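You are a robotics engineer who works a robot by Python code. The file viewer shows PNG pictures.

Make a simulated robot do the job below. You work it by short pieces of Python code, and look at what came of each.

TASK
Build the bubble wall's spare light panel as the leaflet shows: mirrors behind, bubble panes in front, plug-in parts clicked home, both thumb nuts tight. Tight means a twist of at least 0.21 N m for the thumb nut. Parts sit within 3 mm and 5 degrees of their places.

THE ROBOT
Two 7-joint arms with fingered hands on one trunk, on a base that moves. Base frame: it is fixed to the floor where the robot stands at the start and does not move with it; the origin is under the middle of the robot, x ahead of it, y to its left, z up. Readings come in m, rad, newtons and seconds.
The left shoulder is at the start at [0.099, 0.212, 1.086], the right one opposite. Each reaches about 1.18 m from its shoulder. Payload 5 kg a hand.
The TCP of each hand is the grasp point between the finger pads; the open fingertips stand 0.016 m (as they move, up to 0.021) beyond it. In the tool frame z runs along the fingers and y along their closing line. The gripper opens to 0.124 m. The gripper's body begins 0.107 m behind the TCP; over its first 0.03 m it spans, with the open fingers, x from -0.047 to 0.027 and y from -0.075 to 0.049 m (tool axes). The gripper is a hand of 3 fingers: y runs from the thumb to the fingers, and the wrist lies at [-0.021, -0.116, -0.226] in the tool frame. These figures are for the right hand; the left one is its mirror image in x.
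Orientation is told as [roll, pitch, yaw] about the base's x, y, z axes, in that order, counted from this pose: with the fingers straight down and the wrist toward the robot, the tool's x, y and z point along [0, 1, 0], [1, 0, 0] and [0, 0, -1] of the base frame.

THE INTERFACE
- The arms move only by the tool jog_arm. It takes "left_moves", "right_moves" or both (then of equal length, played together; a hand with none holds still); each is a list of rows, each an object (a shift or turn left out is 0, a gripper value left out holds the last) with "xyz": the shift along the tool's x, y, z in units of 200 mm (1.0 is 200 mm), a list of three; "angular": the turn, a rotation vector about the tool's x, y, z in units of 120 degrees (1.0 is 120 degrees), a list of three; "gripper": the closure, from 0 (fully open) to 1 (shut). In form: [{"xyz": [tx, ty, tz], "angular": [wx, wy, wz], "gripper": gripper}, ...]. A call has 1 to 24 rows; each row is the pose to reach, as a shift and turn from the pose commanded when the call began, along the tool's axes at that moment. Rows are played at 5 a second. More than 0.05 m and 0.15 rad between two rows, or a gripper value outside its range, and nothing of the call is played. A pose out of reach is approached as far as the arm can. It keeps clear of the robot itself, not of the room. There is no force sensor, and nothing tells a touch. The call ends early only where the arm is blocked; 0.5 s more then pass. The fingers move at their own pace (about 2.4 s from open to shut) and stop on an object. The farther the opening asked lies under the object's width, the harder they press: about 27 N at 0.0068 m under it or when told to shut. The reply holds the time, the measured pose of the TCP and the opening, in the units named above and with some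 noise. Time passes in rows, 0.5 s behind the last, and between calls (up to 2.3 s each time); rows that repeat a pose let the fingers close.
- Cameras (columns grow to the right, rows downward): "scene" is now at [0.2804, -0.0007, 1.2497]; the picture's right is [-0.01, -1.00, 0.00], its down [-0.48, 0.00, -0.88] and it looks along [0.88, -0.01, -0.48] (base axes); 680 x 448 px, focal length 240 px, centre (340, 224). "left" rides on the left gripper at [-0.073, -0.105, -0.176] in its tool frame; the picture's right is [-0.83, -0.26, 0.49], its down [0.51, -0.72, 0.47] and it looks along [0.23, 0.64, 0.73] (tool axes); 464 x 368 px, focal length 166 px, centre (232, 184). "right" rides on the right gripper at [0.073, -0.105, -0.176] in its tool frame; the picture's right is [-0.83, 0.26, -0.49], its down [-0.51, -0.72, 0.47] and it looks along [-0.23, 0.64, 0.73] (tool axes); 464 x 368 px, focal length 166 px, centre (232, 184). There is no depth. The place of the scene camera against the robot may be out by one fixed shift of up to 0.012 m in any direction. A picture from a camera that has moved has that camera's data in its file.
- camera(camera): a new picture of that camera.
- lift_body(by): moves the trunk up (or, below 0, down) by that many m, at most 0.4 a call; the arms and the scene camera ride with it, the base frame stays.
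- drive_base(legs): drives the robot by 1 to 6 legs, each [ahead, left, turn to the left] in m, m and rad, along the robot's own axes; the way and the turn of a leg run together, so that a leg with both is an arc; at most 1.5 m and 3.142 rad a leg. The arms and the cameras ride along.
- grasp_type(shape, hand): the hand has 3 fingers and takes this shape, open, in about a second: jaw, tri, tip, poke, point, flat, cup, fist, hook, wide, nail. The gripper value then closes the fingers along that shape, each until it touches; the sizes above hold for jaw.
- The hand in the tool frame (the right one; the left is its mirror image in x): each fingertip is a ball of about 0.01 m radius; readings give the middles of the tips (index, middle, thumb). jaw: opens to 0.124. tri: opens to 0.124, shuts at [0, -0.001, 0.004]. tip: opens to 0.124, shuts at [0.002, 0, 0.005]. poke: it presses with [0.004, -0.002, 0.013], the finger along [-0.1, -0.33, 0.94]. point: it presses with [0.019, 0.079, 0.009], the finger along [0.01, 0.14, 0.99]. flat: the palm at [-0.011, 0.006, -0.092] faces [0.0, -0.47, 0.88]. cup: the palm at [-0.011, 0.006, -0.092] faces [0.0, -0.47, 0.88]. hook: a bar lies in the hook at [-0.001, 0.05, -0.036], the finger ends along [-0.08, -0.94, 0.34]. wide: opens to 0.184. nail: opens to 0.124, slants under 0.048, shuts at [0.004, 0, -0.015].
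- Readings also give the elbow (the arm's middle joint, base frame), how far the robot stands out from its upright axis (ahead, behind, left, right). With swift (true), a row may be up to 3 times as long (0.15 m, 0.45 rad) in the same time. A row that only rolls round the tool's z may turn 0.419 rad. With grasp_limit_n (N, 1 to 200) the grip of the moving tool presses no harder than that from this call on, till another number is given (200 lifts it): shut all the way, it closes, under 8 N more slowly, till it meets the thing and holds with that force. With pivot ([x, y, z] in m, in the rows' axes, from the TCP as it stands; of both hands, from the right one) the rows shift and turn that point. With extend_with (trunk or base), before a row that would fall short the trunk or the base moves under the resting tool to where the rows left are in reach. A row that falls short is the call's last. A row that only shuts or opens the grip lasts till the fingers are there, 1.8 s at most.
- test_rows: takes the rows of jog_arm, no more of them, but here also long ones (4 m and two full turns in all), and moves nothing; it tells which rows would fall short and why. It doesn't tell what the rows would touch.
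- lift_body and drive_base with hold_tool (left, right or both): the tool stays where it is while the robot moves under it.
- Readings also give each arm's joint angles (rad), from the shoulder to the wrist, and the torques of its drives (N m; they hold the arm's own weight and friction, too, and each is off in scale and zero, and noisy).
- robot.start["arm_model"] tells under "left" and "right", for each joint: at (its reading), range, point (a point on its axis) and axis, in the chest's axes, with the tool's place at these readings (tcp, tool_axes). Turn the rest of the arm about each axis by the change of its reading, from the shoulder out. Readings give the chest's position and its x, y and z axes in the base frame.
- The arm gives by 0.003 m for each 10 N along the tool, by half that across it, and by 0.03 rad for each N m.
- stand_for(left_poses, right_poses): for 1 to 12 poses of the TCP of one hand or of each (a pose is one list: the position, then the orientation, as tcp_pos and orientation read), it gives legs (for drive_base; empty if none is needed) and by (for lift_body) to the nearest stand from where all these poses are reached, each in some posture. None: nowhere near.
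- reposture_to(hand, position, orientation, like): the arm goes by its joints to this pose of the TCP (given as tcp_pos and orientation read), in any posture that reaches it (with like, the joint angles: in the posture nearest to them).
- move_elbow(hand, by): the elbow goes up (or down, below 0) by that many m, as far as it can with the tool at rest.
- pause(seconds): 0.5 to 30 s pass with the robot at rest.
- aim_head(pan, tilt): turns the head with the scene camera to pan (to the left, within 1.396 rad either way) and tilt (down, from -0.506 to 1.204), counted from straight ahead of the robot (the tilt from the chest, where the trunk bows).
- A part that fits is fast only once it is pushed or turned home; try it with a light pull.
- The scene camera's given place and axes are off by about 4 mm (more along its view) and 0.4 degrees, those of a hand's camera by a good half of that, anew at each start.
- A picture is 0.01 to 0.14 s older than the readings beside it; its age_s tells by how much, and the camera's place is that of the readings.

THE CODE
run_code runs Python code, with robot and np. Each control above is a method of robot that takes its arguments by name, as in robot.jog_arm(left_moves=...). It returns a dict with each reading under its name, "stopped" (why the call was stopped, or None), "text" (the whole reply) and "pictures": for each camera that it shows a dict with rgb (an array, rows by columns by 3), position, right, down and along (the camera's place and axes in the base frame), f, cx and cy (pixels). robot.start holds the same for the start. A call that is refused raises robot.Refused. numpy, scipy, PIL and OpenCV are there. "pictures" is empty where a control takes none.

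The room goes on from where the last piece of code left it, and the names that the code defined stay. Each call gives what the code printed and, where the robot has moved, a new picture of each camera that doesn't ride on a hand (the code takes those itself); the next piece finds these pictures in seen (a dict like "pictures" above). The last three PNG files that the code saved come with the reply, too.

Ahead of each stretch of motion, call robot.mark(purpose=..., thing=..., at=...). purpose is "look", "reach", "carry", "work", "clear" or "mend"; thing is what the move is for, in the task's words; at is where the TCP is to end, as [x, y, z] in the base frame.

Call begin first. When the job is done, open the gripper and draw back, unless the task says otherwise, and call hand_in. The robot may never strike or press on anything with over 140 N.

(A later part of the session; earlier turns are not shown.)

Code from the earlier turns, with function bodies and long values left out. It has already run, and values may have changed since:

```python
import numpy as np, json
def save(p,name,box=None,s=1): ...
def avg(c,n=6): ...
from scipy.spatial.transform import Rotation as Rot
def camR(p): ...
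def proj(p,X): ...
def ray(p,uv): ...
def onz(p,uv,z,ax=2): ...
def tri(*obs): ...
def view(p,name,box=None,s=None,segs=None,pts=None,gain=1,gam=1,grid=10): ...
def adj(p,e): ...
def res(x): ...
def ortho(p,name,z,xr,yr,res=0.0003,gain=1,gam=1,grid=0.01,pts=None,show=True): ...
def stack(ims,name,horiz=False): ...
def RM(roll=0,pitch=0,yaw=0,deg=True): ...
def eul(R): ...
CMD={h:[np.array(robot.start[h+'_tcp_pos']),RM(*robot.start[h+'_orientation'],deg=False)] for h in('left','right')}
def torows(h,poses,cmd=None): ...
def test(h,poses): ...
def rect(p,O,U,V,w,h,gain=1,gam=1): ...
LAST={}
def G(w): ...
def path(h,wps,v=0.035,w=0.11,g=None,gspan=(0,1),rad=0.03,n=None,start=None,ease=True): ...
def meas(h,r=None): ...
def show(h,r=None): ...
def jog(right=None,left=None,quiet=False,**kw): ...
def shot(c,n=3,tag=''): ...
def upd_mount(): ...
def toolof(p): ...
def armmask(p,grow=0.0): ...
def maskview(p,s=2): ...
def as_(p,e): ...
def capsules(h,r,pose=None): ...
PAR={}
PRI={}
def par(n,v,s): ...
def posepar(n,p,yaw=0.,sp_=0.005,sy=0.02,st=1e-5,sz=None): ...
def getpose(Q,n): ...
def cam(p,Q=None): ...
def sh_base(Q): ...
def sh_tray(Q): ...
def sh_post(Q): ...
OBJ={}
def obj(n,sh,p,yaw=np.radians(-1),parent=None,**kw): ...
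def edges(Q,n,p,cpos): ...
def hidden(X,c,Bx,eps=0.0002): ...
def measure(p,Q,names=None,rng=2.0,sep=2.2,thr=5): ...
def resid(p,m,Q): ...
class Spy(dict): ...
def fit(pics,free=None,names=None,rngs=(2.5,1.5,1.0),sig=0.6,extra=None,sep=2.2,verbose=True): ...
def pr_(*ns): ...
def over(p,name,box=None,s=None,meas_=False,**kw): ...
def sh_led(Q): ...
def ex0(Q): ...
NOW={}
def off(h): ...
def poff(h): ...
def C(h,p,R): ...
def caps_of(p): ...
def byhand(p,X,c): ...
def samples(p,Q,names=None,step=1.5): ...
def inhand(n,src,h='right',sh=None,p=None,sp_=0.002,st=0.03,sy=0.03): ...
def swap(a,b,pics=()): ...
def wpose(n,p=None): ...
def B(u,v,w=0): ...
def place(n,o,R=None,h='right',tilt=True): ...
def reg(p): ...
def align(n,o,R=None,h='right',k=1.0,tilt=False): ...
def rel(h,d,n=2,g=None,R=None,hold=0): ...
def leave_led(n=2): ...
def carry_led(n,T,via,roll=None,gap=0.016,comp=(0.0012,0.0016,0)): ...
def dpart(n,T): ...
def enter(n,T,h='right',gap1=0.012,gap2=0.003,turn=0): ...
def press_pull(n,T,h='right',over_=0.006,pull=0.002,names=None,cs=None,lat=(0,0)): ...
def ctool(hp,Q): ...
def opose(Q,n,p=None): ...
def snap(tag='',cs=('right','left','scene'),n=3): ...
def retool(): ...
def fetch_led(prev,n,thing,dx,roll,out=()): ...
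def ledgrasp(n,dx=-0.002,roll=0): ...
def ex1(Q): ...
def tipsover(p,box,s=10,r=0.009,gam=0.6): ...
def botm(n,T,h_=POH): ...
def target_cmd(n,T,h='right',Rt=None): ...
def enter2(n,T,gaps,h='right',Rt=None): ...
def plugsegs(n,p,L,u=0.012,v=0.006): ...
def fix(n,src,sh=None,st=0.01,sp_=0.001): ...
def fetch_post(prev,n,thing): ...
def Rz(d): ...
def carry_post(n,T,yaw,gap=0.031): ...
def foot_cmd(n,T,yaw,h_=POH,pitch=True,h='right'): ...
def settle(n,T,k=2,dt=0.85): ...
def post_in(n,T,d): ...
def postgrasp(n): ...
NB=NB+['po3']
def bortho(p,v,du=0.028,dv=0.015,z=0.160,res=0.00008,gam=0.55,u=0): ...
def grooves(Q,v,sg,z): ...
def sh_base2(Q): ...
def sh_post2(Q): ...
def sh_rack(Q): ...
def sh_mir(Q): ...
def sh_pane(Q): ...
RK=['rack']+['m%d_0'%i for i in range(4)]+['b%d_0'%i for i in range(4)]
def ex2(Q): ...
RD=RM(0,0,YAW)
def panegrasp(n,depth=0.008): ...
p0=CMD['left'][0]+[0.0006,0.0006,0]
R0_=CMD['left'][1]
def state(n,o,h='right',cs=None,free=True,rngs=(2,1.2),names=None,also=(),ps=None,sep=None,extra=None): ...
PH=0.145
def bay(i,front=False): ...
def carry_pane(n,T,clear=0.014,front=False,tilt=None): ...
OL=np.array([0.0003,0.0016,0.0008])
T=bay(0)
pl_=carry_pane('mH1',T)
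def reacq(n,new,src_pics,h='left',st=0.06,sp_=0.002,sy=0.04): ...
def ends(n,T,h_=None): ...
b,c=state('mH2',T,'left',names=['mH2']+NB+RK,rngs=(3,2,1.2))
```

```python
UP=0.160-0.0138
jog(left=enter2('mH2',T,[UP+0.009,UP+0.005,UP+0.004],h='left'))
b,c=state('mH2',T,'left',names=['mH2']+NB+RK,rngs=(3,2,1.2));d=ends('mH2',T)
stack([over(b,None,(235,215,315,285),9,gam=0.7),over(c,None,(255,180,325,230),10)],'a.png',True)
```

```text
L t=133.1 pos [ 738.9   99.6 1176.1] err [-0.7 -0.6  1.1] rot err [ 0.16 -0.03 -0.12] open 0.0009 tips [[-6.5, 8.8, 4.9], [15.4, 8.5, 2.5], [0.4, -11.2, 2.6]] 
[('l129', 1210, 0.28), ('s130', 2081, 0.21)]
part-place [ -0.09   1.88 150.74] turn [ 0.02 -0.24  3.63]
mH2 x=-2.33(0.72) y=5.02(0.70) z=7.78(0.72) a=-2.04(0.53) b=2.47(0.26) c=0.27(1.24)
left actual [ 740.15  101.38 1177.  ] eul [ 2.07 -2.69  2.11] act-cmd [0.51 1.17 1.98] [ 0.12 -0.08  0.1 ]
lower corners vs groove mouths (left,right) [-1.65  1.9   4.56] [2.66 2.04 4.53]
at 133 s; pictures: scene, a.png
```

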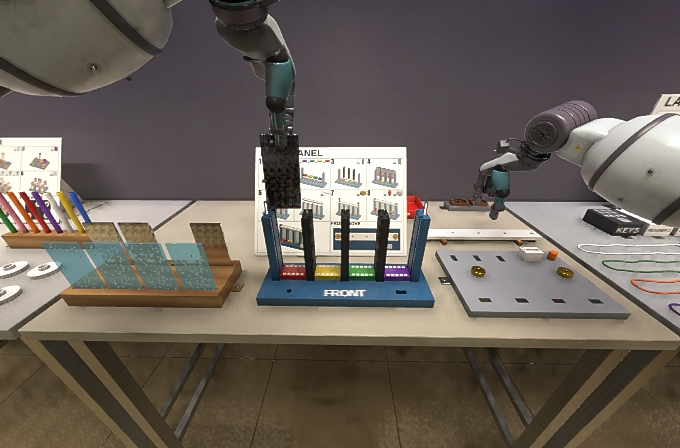

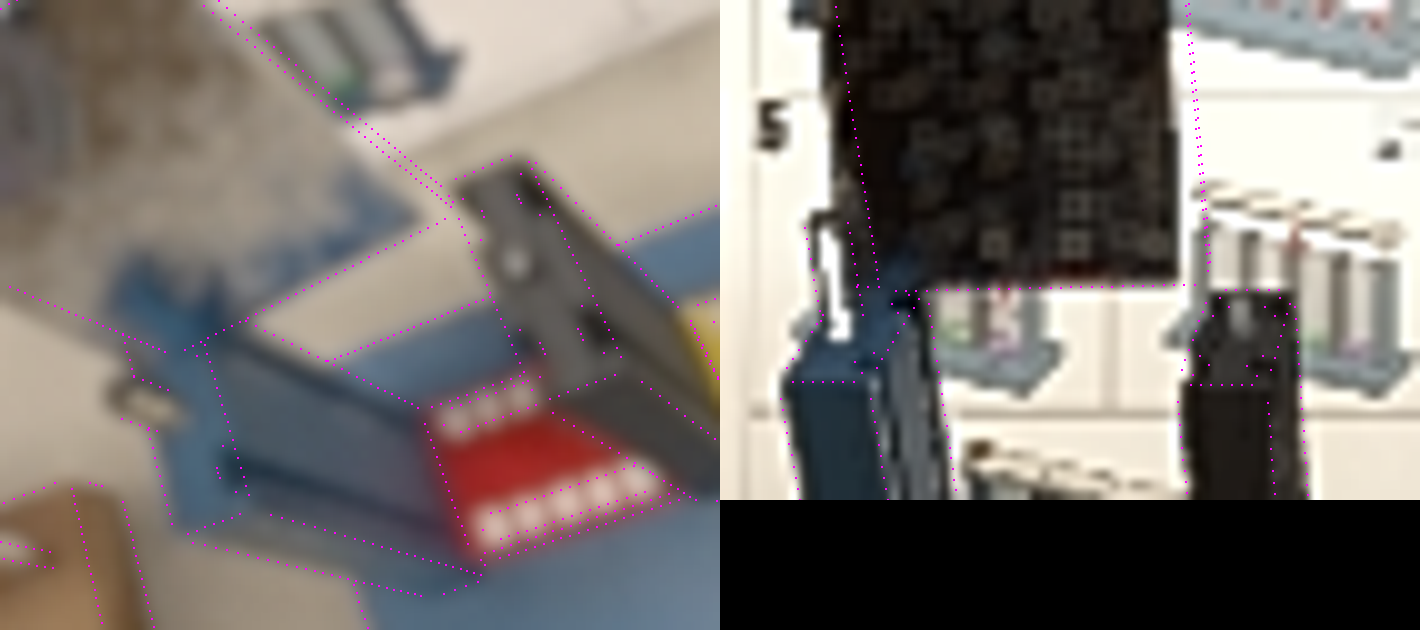

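```python
def coarse(n,ps,keys,grid,h='left'):
    "try starts for the held part, keep the one with the best edge support"
    import itertools
    base={k:PAR[k] for k in PAR if k.startswith(n+'.')};best=None
    for vals in itertools.product(*grid):
        for k,v in zip(keys,vals): PAR[n+'.'+k]=base[n+'.'+k]+v
        sc=0
        for p in ps:
            keep=p['objs'];p['objs']=[n]+[o for o in keep if o.startswith('po') and 'H' not in o and False]
            m=measure(p,PAR,[n],1.5,0.5);
            if m is not None and len(m['t']): r=resid(p,m,PAR);sc+=(m['w']*np.exp(-0.5*(r/0.6)**2)).sum()
            p['objs']=keep
        if best is None or sc>best[0]: best=(sc,vals)
    for k,v in zip(keys,best[1]): PAR[n+'.'+k]=base[n+'.'+k]+v
    return best
def track(n,T,ps=None,wide=True):
    ps=ps or snap(n,('left','scene'))
    if wide: print('coarse',coarse(n,ps,['a','y'],[np.radians(np.arange(-4,4.1,0.67)),[-0.002,0,0.002]]))
    state(n,T,'left',names=[n]+NB+RK,rngs=(2.5,1.6,1.2),ps=ps);return ends(n,T),ps
PAR['mH2.c']=-0.02
d,_=track('mH2',T,[b,c])
stack([over(b,None,(200,170,330,300),6,gam=0.7),over(c,None,(240,100,340,230),6)],'a.png',True)
for i in range(4):
    LAST['r']=robot.pause(seconds=0.5);show('left');d,(b,c)=track('mH2',T)
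stack([over(b,None,(200,170,330,300),6,gam=0.7),over(c,None,(240,100,340,230),6)],'b.png',True)
```

```text
coarse (np.float64(107.84677938644141), (np.float64(0.04712388980384689), 0))
[('l129', 1216, 0.26), ('s130', 2080, 0.2)]
part-place [ -0.29   1.42 151.04] turn [ 2.92 -0.2   5.97]
mH2 x=-2.54(0.59) y=4.58(0.53) z=8.11(0.69) a=0.98(0.42) b=2.58(0.25) c=2.61(0.88)
left actual [ 740.16  101.38 1177.  ] eul [ 2.07 -2.69  2.11] act-cmd [0.52 1.17 1.98] [ 0.12 -0.08  0.1 ]
lower corners vs groove mouths (left,right) [-4.09  8.6   6.77] [2.99 9.06 3.3 ]
L t=133.6 pos [ 739.1   99.7 1176.2] err [-0.5 -0.5  1.2] rot err [ 0.16 -0.03 -0.12] open 0.0007 tips [[-15.0, 5.9, 5.0], [14.4, 9.1, 4.5], [-4.4, -12.4, 2.5]] 
coarse (np.float64(83.49157318319074), (np.float64(-0.06981317007977318), -0.002))
[('l131', 1218, 0.28), ('s132', 2088, 0.2)]
part-place [  0.58  -0.24 150.87] turn [-1.25  0.61  1.03]
mH2 x=-2.04(0.70) y=2.83(0.58) z=7.95(0.71) a=-3.43(0.45) b=3.22(0.26) c=-2.35(1.05)
left actual [ 740.41  101.42 1177.02] eul [ 2.07 -2.69  2.1 ] act-cmd [0.77 1.21 2.01] [ 0.12 -0.08  0.08]
lower corners vs groove mouths (left,right) [-1.54 -3.43  3.97] [-0.3  -3.41  5.45]
L t=134.1 pos [ 739.2   99.6 1176.1] err [-0.4 -0.6  1.1] rot err [ 0.16 -0.03 -0.12] open 0.0007 tips [[-9.3, 6.7, 4.9], [14.4, 9.1, 4.5], [-1.5, -10.4, 3.4]] 
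coarse (np.float64(121.37491856292505), (np.float64(0.012042771838760865), -0.002))
[('l133', 1195, 0.25), ('s134', 2089, 0.2)]
part-place [ -0.26  -1.21 150.98] turn [-0.09  0.45  2.24]
mH2 x=-2.94(0.55) y=1.94(0.46) z=8.11(0.65) a=-2.23(0.37) b=3.10(0.22) c=-1.14(0.77)
left actual [ 740.43  101.4  1177.05] eul [ 2.08 -2.69  2.1 ] act-cmd [0.79 1.19 2.03] [ 0.13 -0.08  0.09]
lower corners vs groove mouths (left,right) [-2.72 -1.52  4.73] [-0.06 -1.47  4.84]
L t=134.6 pos [ 739.2   99.6 1176.1] err [-0.4 -0.6  1.1] rot err [ 0.16 -0.03 -0.12] open 0.0008 tips [[-4.2, 8.1, 4.9], [15.7, 7.8, 3.8], [1.1, -10.9, 2.8]] 
coarse (np.float64(112.17914180184204), (np.float64(0.0705113017805709), 0.002))
[('l135', 1195, 0.26), ('s136', 2083, 0.2)]
part-place [ -1.56   2.34 151.32] turn [3.44 0.11 5.97]
mH2 x=-4.03(0.61) y=5.56(0.57) z=8.38(0.68) a=1.50(0.44) b=2.89(0.27) c=2.60(0.93)
left actual [ 740.44  101.41 1177.04] eul [ 2.07 -2.69  2.11] act-cmd [0.79 1.2  2.02] [ 0.12 -0.08  0.09]
lower corners vs groove mouths (left,right) [-6.27 10.73  7.42] [ 0.78 11.22  3.34]
L t=135.1 pos [ 739.2   99.6 1176.1] err [-0.4 -0.6  1.1] rot err [ 0.16 -0.03 -0.12] open 0.0008 tips [[-4.4, 7.8, 4.7], [15.7, 7.8, 3.8], [1.1, -10.9, 2.8]] 
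coarse (np.float64(128.93921752354106), (np.float64(-0.011344640137963147), 0))
[('l137', 1196, 0.26), ('s138', 2084, 0.2)]
part-place [ -1.64   2.37 151.35] turn [3.34 0.11 5.94]
mH2 x=-4.13(0.60) y=5.60(0.57) z=8.42(0.67) a=1.40(0.44) b=2.89(0.26) c=2.57(0.91)
left actual [ 740.46  101.4  1177.02] eul [ 2.07 -2.69  2.1 ] act-cmd [0.82 1.19 2.01] [ 0.11 -0.08  0.09]
lower corners vs groove mouths (left,right) [-6.3  10.51  7.38] [ 0.72 10.99  3.41]
at 135 s; pictures: scene, a.png, b.png
```

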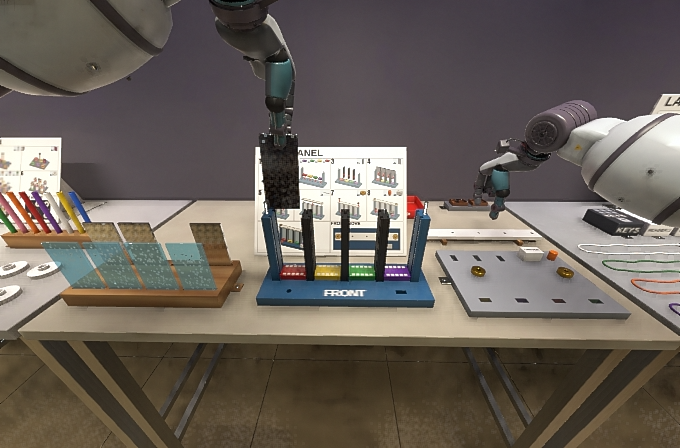

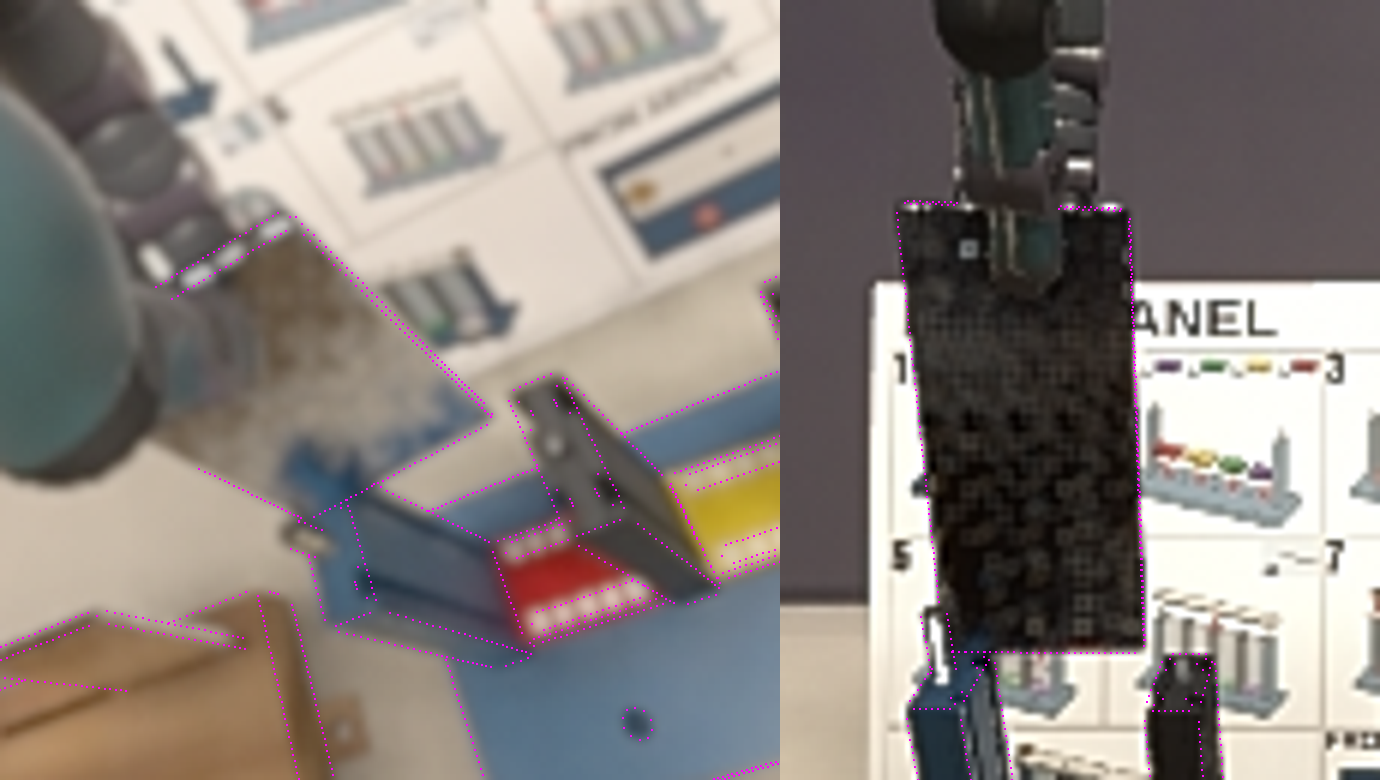

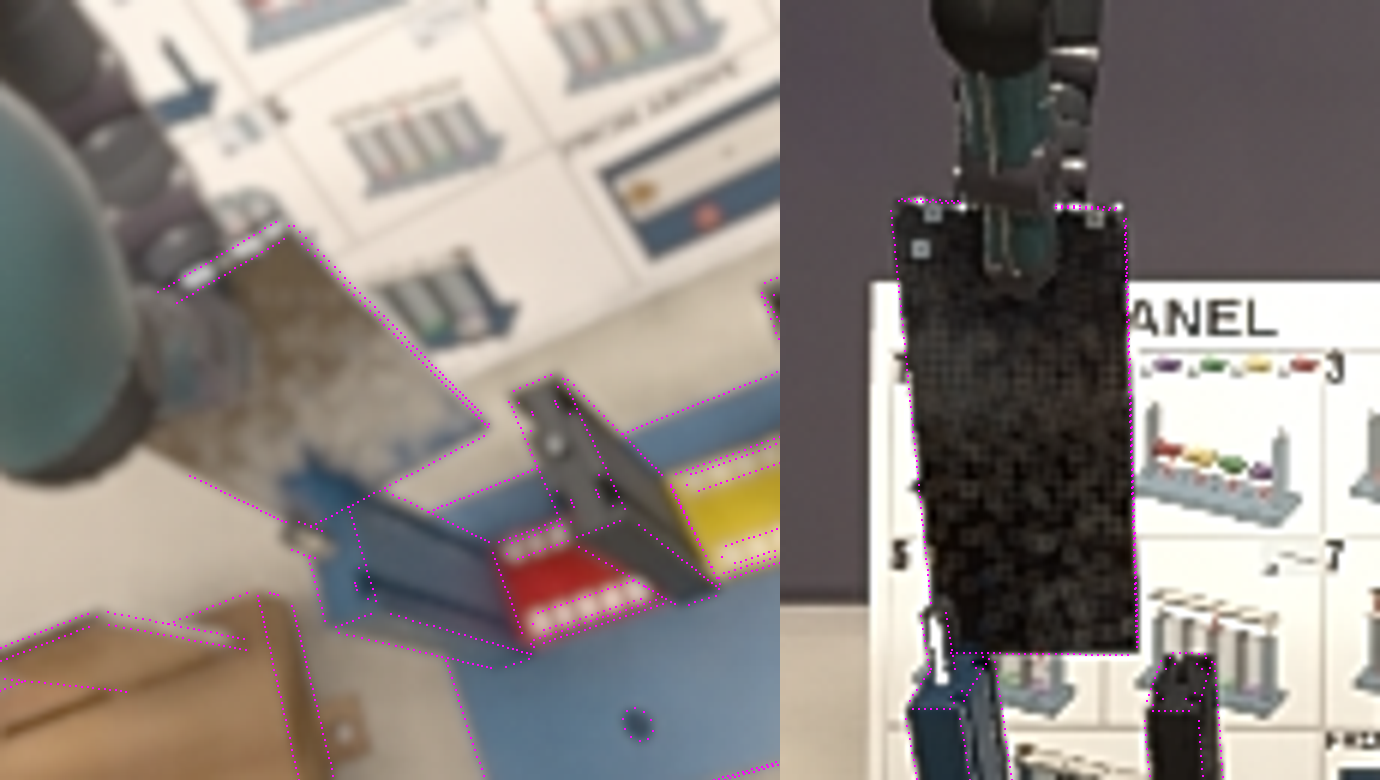

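```python
robot.mark(purpose='mend',thing='first mirror',at=(CMD['left'][0]+[0,0,0.006]).tolist())
for k,v in dict(x=-0.003,y=0.004,z=0.008,a=np.radians(-0.3),b=np.radians(2.8),c=0.0).items(): PAR['mH2.'+k]=v
tp,tR=place('mH2',T+[0,0,UP+0.010],h='left')
jog(left=path('left',[(tp-np.array([0.0007,0.0012,0.002]),tR)],n=3)+[(tp-np.array([0.0007,0.0012,0.002]),tR,None)],grasp_limit_n=12)
d,(b,c)=track('mH2',T)
for i in range(4):
    LAST['r']=robot.pause(seconds=0.5);show('left');d,(b,c)=track('mH2',T)
stack([over(b,None,(200,170,330,300),6,gam=0.7),over(c,None,(240,100,340,230),6)],'b.png',True)
```

```text
L t=136.3 pos [ 739.1   99.7 1179.8] err [-0.8  0.8 -0.6] rot err [-0.01  0.22  0.15] open 0.0004 tips [[-7.9, 8.2, 5.1], [15.7, 9.5, 4.5], [-1.2, -12.3, 3.7]] 
coarse (np.float64(105.7963384948318), (np.float64(-0.023038346126325156), 0))
[('l139', 1254, 0.24), ('s140', 2092, 0.2)]
part-place [  0.04  -0.31 155.83] turn [-1.27  1.51 -0.16]
mH2 x=-3.05(0.57) y=3.52(0.62) z=8.57(0.74) a=-1.52(0.44) b=4.19(0.22) c=-0.37(0.89)
left actual [ 740.76  100.27 1181.49] eul [ 0.23 -2.68 -0.97] act-cmd [0.82 1.37 1.07] [-0.07  0.12  0.2 ]
lower corners vs groove mouths (left,right) [-3.7  -3.53  8.97] [-3.85 -3.51 10.47]
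L t=136.8 pos [ 739.1   99.7 1179.9] err [-0.8  0.8 -0.5] rot err [-0.01  0.22  0.15] open 0.001 tips [[-7.9, 8.2, 5.1], [15.7, 9.5, 4.5], [-1.2, -12.3, 3.7]] 
coarse (np.float64(129.3209633005082), (np.float64(-0.011344640137963147), 0))
[('l141', 1249, 0.24), ('s142', 2095, 0.2)]
part-place [ -0.1    0.15 155.98] turn [-1.55  1.51 -0.6 ]
mH2 x=-3.20(0.59) y=3.96(0.55) z=8.58(0.70) a=-1.82(0.40) b=4.20(0.23) c=-0.83(0.94)
left actual [ 740.77  100.3  1181.64] eul [ 0.23 -2.69 -0.95] act-cmd [0.83 1.4  1.21] [-0.07  0.11  0.22]
lower corners vs groove mouths (left,right) [-3.64 -3.73  8.97] [-4.31 -3.71 10.8 ]
L t=137.3 pos [ 739.1   99.6 1180. ] err [-0.8  0.7 -0.4] rot err [-0.01  0.22  0.15] open 0.001 tips [[-7.9, 8.2, 5.1], [15.7, 9.5, 4.5], [-1.2, -12.3, 3.7]] 
coarse (np.float64(150.94606709136463), (np.float64(-0.011344640137963147), 0))
[('l143', 1247, 0.24), ('s144', 2089, 0.2)]
part-place [ -0.08   0.12 156.  ] turn [-1.58  1.52 -0.68]
mH2 x=-3.18(0.58) y=4.03(0.58) z=8.58(0.70) a=-1.85(0.42) b=4.21(0.23) c=-0.91(0.94)
left actual [ 740.77  100.2  1181.66] eul [ 0.23 -2.69 -0.96] act-cmd [0.83 1.3  1.23] [-0.07  0.11  0.22]
lower corners vs groove mouths (left,right) [-3.6  -3.84  8.98] [-4.36 -3.81 10.85]
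L t=137.8 pos [ 739.1   99.6 1179.9] err [-0.8  0.7 -0.5] rot err [-0.01  0.22  0.15] open 0.001 tips [[-7.9, 8.2, 5.1], [15.7, 9.5, 4.5], [-1.2, -12.3, 3.7]] 
coarse (np.float64(155.21106914183164), (np.float64(-0.011344640137963147), 0))
[('l145', 1259, 0.25), ('s146', 2087, 0.2)]
part-place [ -0.06   0.06 156.01] turn [-1.54  1.53 -0.71]
mH2 x=-3.16(0.59) y=3.96(0.58) z=8.59(0.70) a=-1.82(0.42) b=4.22(0.23) c=-0.94(0.94)
left actual [ 740.77  100.2  1181.66] eul [ 0.24 -2.69 -0.96] act-cmd [0.83 1.3  1.23] [-0.06  0.11  0.22]
lower corners vs groove mouths (left,right) [-3.58 -3.8   9.  ] [-4.38 -3.77 10.83]
L t=138.3 pos [ 739.1   99.6 1179.9] err [-0.8  0.7 -0.5] rot err [-0.01  0.22  0.15] open 0.001 tips [[-7.9, 8.2, 5.1], [15.7, 9.5, 4.5], [-1.2, -12.3, 3.7]] 
coarse (np.float64(155.19198262135177), (np.float64(-0.011344640137963147), 0))
[('l147', 1246, 0.24), ('s148', 2091, 0.2)]
part-place [ -0.09  -0.03 155.98] turn [-1.51  1.51 -0.68]
mH2 x=-3.19(0.58) y=3.85(0.59) z=8.62(0.70) a=-1.78(0.42) b=4.20(0.23) c=-0.91(0.94)
left actual [ 740.77  100.22 1181.6 ] eul [ 0.23 -2.69 -0.95] act-cmd [0.83 1.32 1.17] [-0.07  0.11  0.22]
lower corners vs groove mouths (left,right) [-3.59 -3.81  8.99] [-4.35 -3.79 10.78]
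at 138 s; pictures: scene, b.png
```

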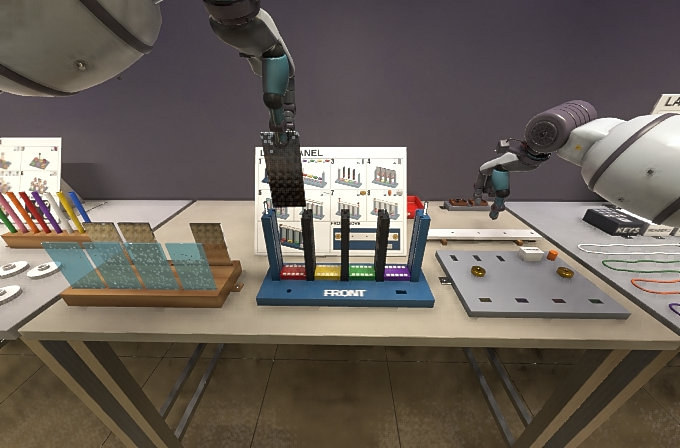

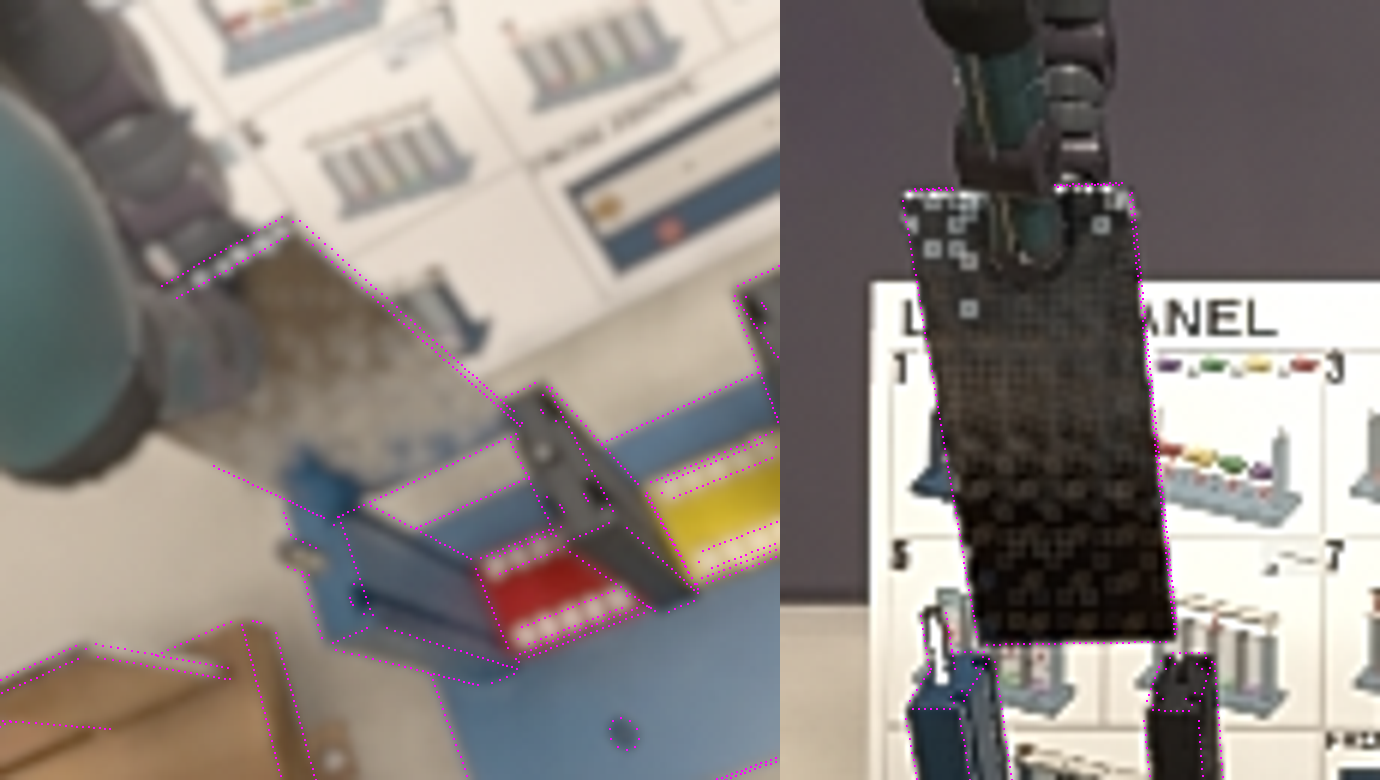

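```python
robot.mark(purpose='carry',thing='first mirror',at=place('mH2',T,h='left')[0].tolist())
jog(left=enter2('mH2',T,[UP+0.007,UP+0.004,UP+0.003],h='left'))
d,(b,c)=track('mH2',T,wide=False)
stack([over(b,None,(235,215,315,285),9,gam=0.7),over(c,None,(255,180,325,230),10)],'a.png',True)
```

```text
L t=139.2 pos [ 740.4   99.1 1174.1] err [ 0.1 -0.1  0.5] rot err [-0.01  0.32 -0.02] open 0.001 tips [[-7.9, 8.2, 5.1], [15.7, 9.5, 4.5], [-1.2, -12.3, 3.7]] 
[('l149', 1262, 0.27), ('s150', 2081, 0.21)]
part-place [  0.47   0.65 149.44] turn [ 0.08  0.03 -0.27]
mH2 x=-3.10(0.59) y=3.95(0.53) z=8.70(0.73) a=-1.72(0.42) b=4.20(0.22) c=-1.06(0.86)
left actual [ 741.53  101.05 1174.98] eul [ 1.72 -4.19 -0.51] act-cmd [1.22 1.85 1.33] [-0.07  0.14  0.1 ]
lower corners vs groove mouths (left,right) [0.55 0.84 3.29] [0.22 0.84 3.2 ]
at 139 s; pictures: scene, a.png
```

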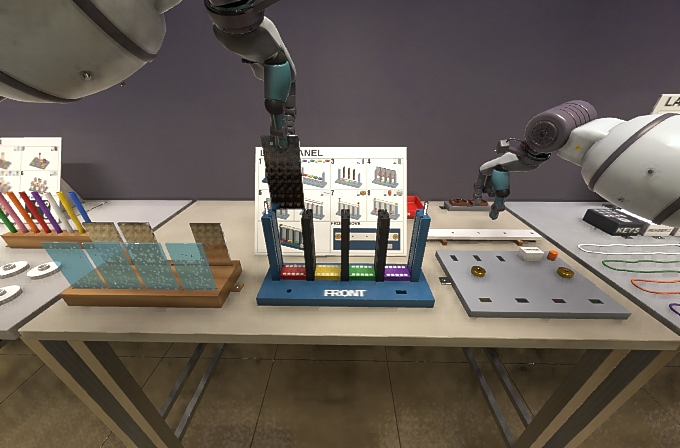

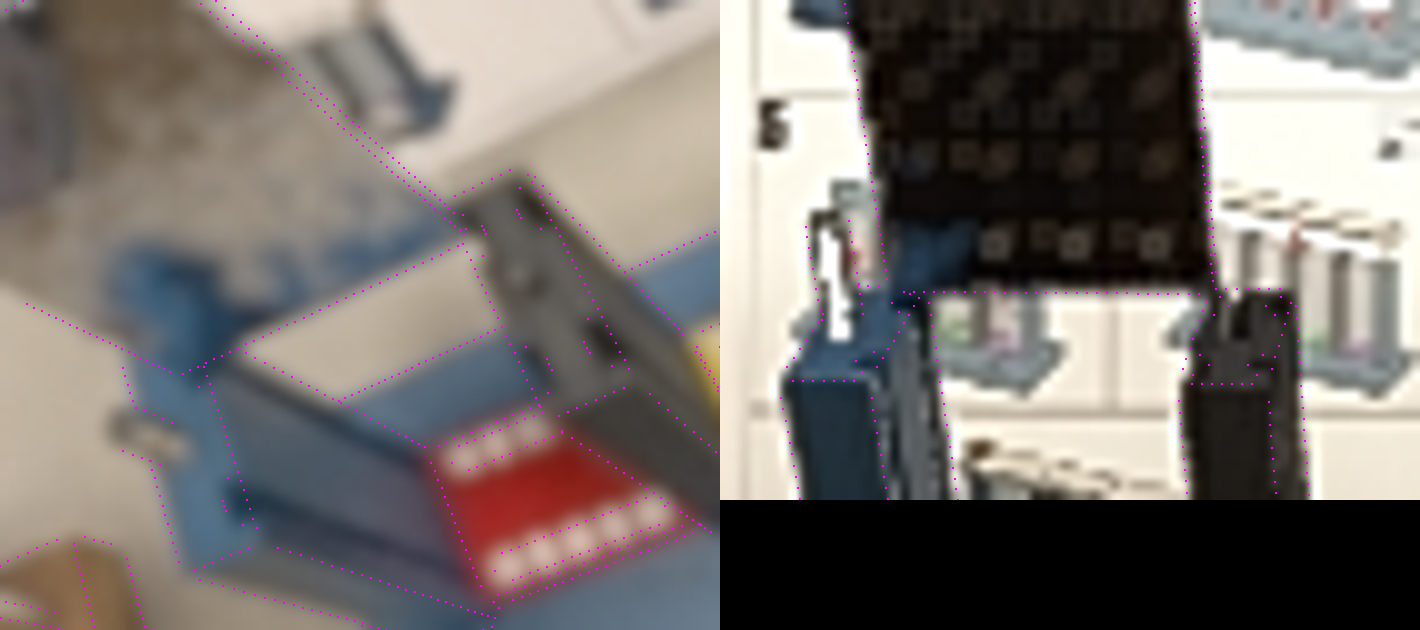

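```python
def pane_enter(n,T,d,depth=0.006):
    p0,R0_=CMD['left'];q=p0-getpose(PAR,'base')[1]@[d[0],d[1],0]
    jog(left=[(q,R0_,None),(q+[0,0,-0.001],R0_,None),(q+[0,0,-d[2]-0.001],R0_,None),(q+[0,0,-d[2]-depth],R0_,None)])
    return track(n,T,wide=False)
d,(b,c)=pane_enter('mH2',T,d)
stack([over(b,None,(235,215,315,285),9,gam=0.7),over(c,None,(255,180,325,230),10)],'a.png',True)
```

```text
L t=140.4 pos [ 739.6   97.8 1164.2] err [-0.3 -0.6 -0.2] rot err [-0.01  0.32 -0.02] open 0.001 tips [[-7.9, 8.2, 5.1], [15.7, 9.5, 4.5], [-1.2, -12.3, 3.7]] 
[('l151', 1288, 0.26), ('s152', 2088, 0.2)]
part-place [  0.18  -0.59 139.07] turn [ 0.11 -0.09  0.01]
mH2 x=-2.71(0.59) y=3.98(0.53) z=7.44(0.71) a=-1.70(0.44) b=4.07(0.23) c=-0.76(0.86)
left actual [ 740.72   99.76 1165.82] eul [ 1.75 -4.18 -0.52] act-cmd [0.82 1.4  1.42] [-0.04  0.15  0.09]
lower corners vs groove mouths (left,right) [ 0.39 -0.32 -7.06] [ 0.41 -0.32 -7.19]
at 140 s; pictures: scene, a.png
```

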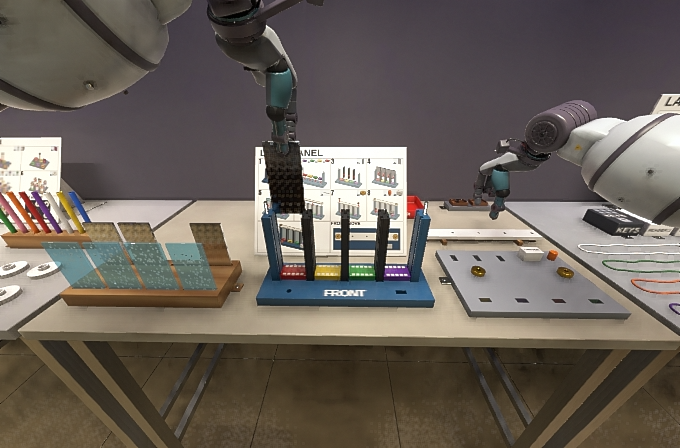

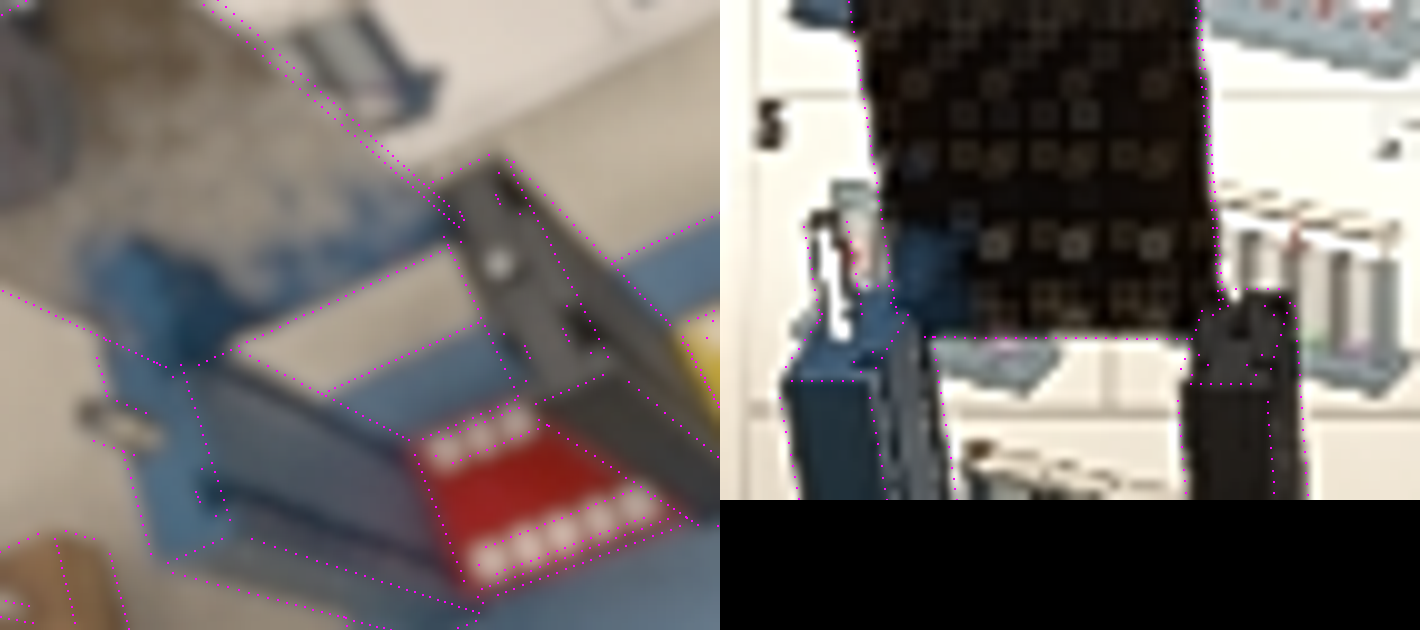

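```python
def pane_down(n,T,extra=0.0008,zin=None):
    if zin is not None: PAR[n+'.z']=zin
    d=dpart(n,T);p0,R0_=CMD['left'];q=p0+[d[0]*0.7,d[1]*0.7,d[2]-extra]
    pr=path('left',[(q+[0,0,0.004],R0_)],v=0.024)+[(q,R0_,None)]
    jog(left=pr);return track(n,T,wide=False)
d,(b,c)=pane_down('mH2',T,zin=0.0083)
stack([over(b,None,(190,160,330,300),6,gam=0.7),over(c,None,(240,150,350,290),6)],'a.png',True)
```

```text
L t=142.5 pos [ 738.9  100.2 1024.3] err [-0.9  1.4  0.6] rot err [-0.02  0.15  0.1 ] open 0.0005 tips [[-7.9, 8.2, 5.1], [14.6, 8.3, 3.4], [-1.2, -12.3, 3.7]] 
[('l153', 1824, 0.32), ('s154', 1966, 0.21)]
part-place [-1.23  0.31  0.48] turn [0.84 0.13 0.03]
mH2 x=-3.37(0.81) y=4.20(2.00) z=8.35(1.03) a=-0.87(2.33) b=4.46(0.33) c=-0.74(1.81)
left actual [ 740.08  100.47 1026.39] eul [ 1.66 -4.34 -0.53] act-cmd [0.25 1.68 2.72] [-0.13 -0.01  0.08]
lower corners vs groove mouths (left,right) [  -1.58    2.44 -145.2 ] [  -1.55    2.45 -146.2 ]
at 142 s; pictures: scene, a.png
```

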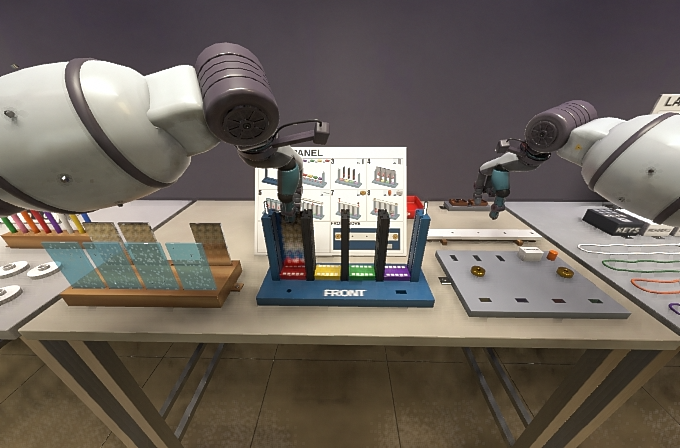

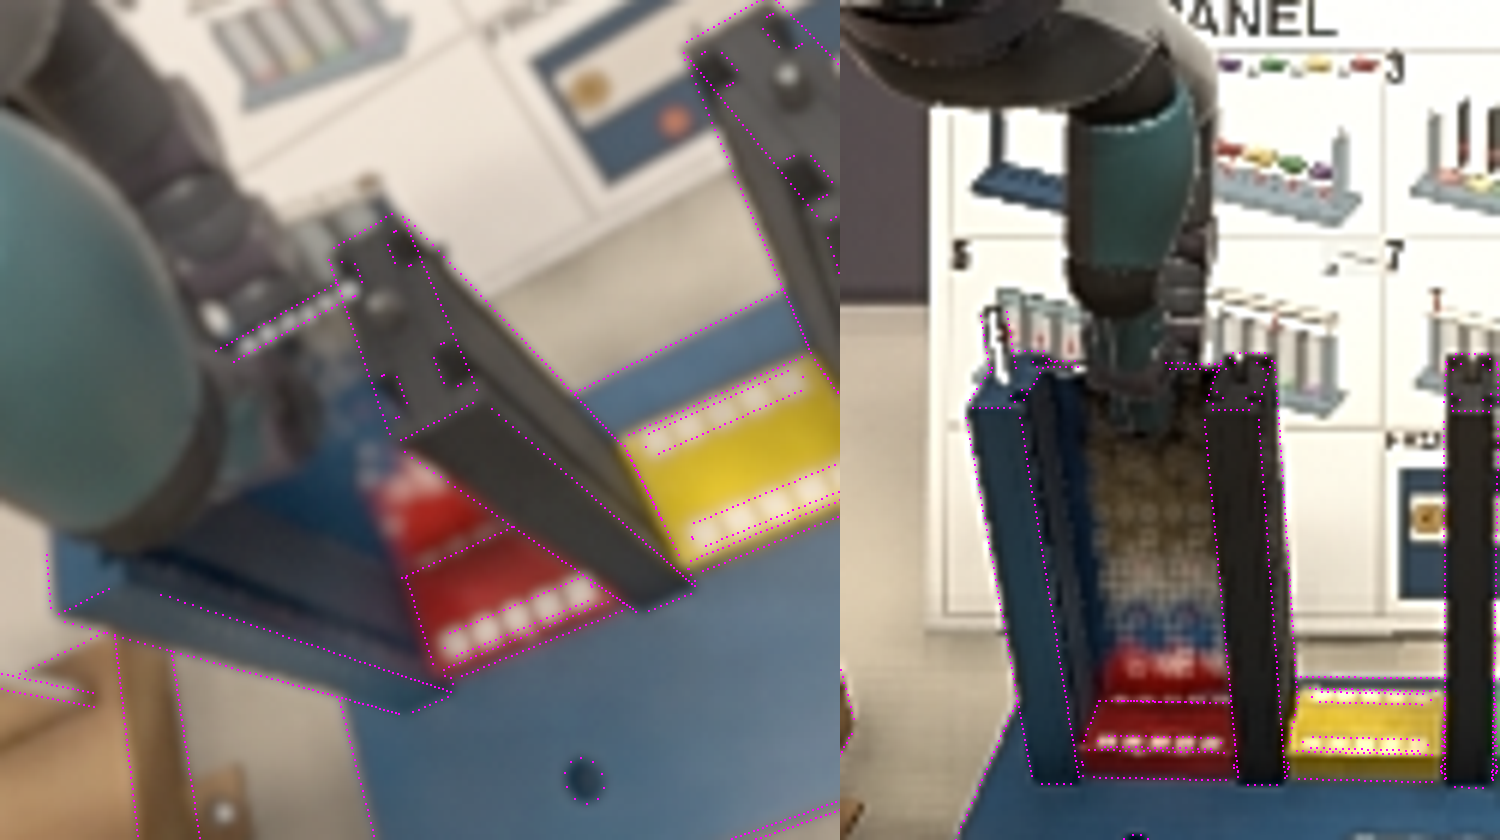

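```python
def fixpane(n,src,i,front=False):
    obj(n,OBJ[src][0],((-1 if front else 1)*0.0135,(1.5-i)*PAR['pitch'],0.0138+PH),yaw=0,parent='base',sp_=0.001,st=0.01);swap(src,n)
fixpane('m1','mH2',0)
OL=np.array([0.0004,0.0018,0.0008])
def fetch_pane(prev,n,thing,new,w_rel=0.022,depth=0.008,lift=0.05,zt=1.092):
    gp=panegrasp(n,depth)+[0.0008,0,0]-OL
    p0=CMD['left'][0]+[0,0,0.001];R0_=CMD['left'][1]
    full=path('left',[(np.r_[p0[:2],zt],R0_,0.03),(np.r_[gp[:2],zt],RD,0.045),(gp,RD)],start=(p0,R0_),g=(G(w_rel),G(0.026)),gspan=(0.1,0.6),v=0.04)
    robot.mark(purpose='clear',thing=prev,at=(p0+[0,0,0.05]).tolist())
    jog(left=[(p0,R0_,G(w_rel))]+full[:1],quiet=True)
    robot.mark(purpose='reach',thing=thing,at=(gp+OL).tolist())
    r=jog(left=full[1:]+[(gp,RD,G(0.02)),(gp,RD,1.0)])
    b,c=snap(n,('left','scene'))
    inhand(new,n,h='left',st=0.06,sy=0.04,sp_=0.0015);swap(n,new,[b,c])
    state(new,getpose(PAR,n)[0],'left',names=[new]+NB+RK,ps=[b,c])
    return b,c
b,c=fetch_pane('first mirror','m0_0','second mirror','mH3')
stack([over(b,None,(180,170,340,310),5,gam=0.8),over(c,None,(150,150,330,290),5)],'a.png',True)
def lift_pane(n,new,T,thing):
    robot.mark(purpose='carry',thing=thing,at=place(n,T,h='left')[0].tolist())
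    p0,R0_=CMD['left'];jog(left=[(p0+[0,0,z],R0_,None) for z in(0.006,0.016,0.035,0.06,0.085,0.10)])
    ps=snap(new,('left','scene'));reacq(n,new,ps,sp_=0.001)
    print('coarse',coarse(new,ps,['a','b'],[np.radians(np.arange(-3,3.1,0.75)),np.radians(np.arange(-1,6.1,1))]))
    return state(new,T,'left',names=[new]+NB+RK,ps=ps,rngs=(2.5,1.6,1.2))
T=bay(1)
if LAST['r']['left_opening']<0.008:
    b,c=lift_pane('mH3','mH4',T,'second mirror')
    stack([over(b,None,(180,170,340,310),5,gam=0.8),over(c,None,(130,120,290,280),5)],'b.png',True)
```

```text
L t=148.3 pos [746.6 287.3 991.1] err [-0.5  0.2 -1.4] rot err [-0.17 -0.11  0.13] open 0.0021 tips [[-8.7, 9.2, 4.6], [16.1, 9.2, 5.0], [0.0, -11.4, 3.2]] 
[('l155', 1402, 0.38), ('s156', 1965, 0.21)]
part-place [-0.49 -0.11  0.32] turn [0.38 0.13 0.62]
mH3 x=-1.61(0.76) y=4.20(0.70) z=8.54(1.13) a=0.56(1.63) b=0.33(1.91) c=0.41(1.12)
left actual [746.93 288.02 993.08] eul [-0.18 -0.2  -0.96] act-cmd [-0.13  0.94  0.59] [-0.19 -0.2   0.21]
L t=150.0 pos [ 749.4  285.9 1093.6] err [ 2.3 -1.2  1.1] rot err [-0.17 -0.11  0.13] open 0.0015 tips [[-7.2, 8.8, 5.3], [15.0, 8.9, 6.0], [0.0, -11.4, 3.2]] 
coarse (np.float64(185.29564557883327), (np.float64(-0.013089969389957472), np.float64(0.03490658503988659)))
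[('l157', 1097, 0.42), ('s158', 1998, 0.21)]
part-place [  6.01 266.75  69.06] turn [-0.21  2.32  0.39]
mH4 x=-2.15(0.52) y=4.25(0.68) z=8.57(0.66) a=-0.04(0.46) b=2.45(0.34) c=0.21(0.99)
left actual [ 749.27  288.1  1094.6 ] eul [-0.16 -0.14 -0.98] act-cmd [2.21 1.03 2.11] [-0.17 -0.13  0.19]
at 150 s; pictures: scene, a.png, b.png
```

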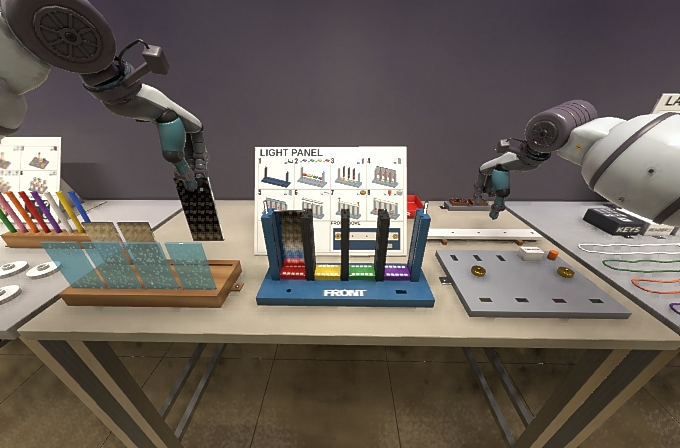

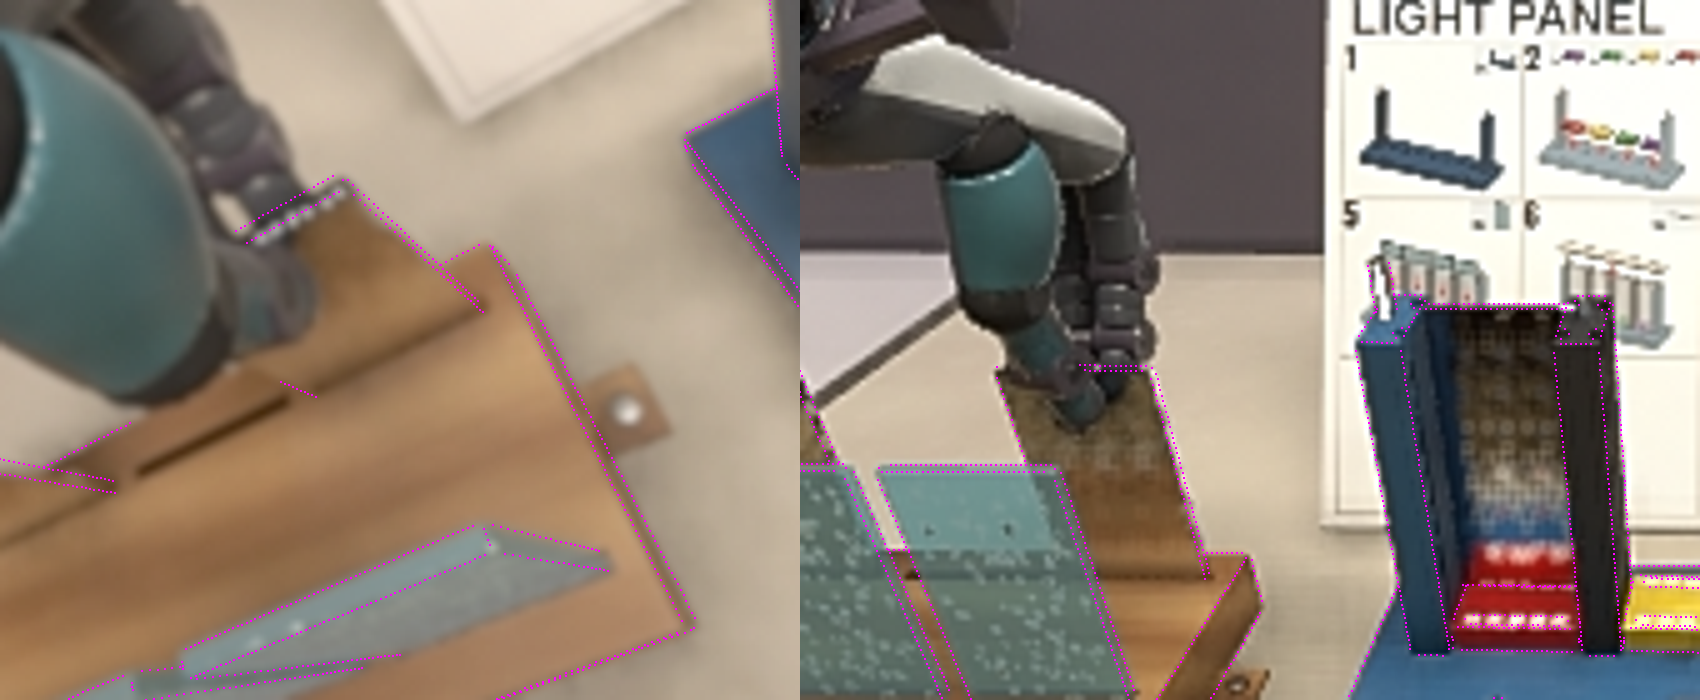

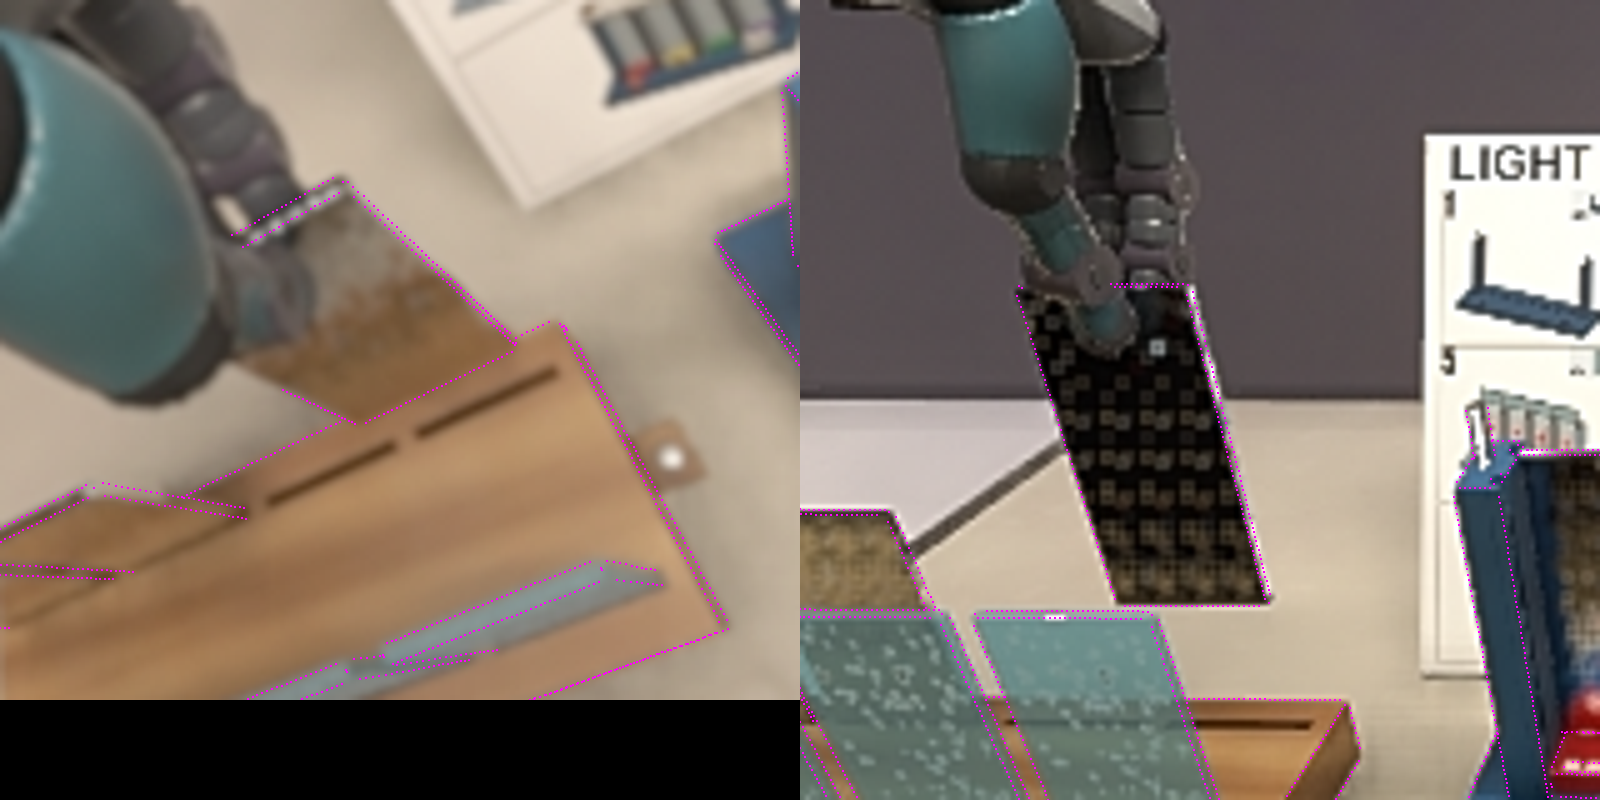

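```python
def carry_pane(n,T,clear=0.007,front=False):
    top=T+[0,0,UP+clear]
    tp,tR=place(n,top,h='left');p0,R0_=CMD['left'];tp=tp-[0.0009,0.0013,0.0012]
    zt=tp[2]+0.016;xm=tp[0]+(-0.028 if front else 0.024)
    wps=[([p0[0],p0[1]-0.004,zt-0.012],tR,0.045),([xm,0.225,zt],tR,0.04)]
    wps+=[([xm,0.115,zt],tR,0.03),([tp[0],tp[1]+0.003,zt-0.003],tR,0.012)] if tp[1]<0.08 else [([xm,tp[1]+0.004,zt],tR,0.015),([tp[0],tp[1],zt-0.004],tR,0.008)]
    pr=path('left',wps+[(tp,tR)],v=0.036)
    return pr+[pr[-1]]
def hover_pane(n,T,front=False):
    jog(left=carry_pane(n,T,front=front))
    ps=snap(n,('left','scene'))
    print('coarse',coarse(n,ps,['a','b'],[np.radians(np.arange(-1.5,1.6,0.75)),np.radians(np.arange(-1,2.1,1))]))
    return track(n,T,ps,wide=False)
def pview(b,c,T,name='a.png'):
    u=proj(cam(c),T)[0]
    stack([over(b,None,(200,170,330,300),6,gam=0.7),over(c,None,(u[0]-50,100,u[0]+50,230),6)],name,True)
d,(b,c)=hover_pane('mH4',T);pview(b,c,T)
```

```text
L t=152.8 pos [ 736.5   20.4 1177.4] err [-0.8  0.2 -0.2] rot err [0.12 0.05 0.06] open 0.0015 tips [[-7.2, 8.8, 5.3], [15.0, 8.9, 6.0], [0.0, -11.4, 3.2]] 
coarse (np.float64(213.5576211431834), (np.float64(-0.013089969389957472), np.float64(0.0)))
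[('l159', 1060, 0.27), ('s160', 2113, 0.19)]
part-place [ -0.07  -0.15 153.29] turn [ 0.   -0.06  0.23]
mH4 x=-2.48(0.44) y=4.47(0.44) z=8.47(0.55) a=-0.14(0.29) b=2.40(0.23) c=0.30(0.82)
left actual [ 738.41   21.19 1179.02] eul [ 0.16 -2.46 -1.24] act-cmd [1.15 0.94 1.4 ] [ 0.1  -0.01  0.14]
lower corners vs groove mouths (left,right) [-0.05 -0.14  7.1 ] [ 0.22 -0.14  7.09]
at 153 s; pictures: scene, a.png
```

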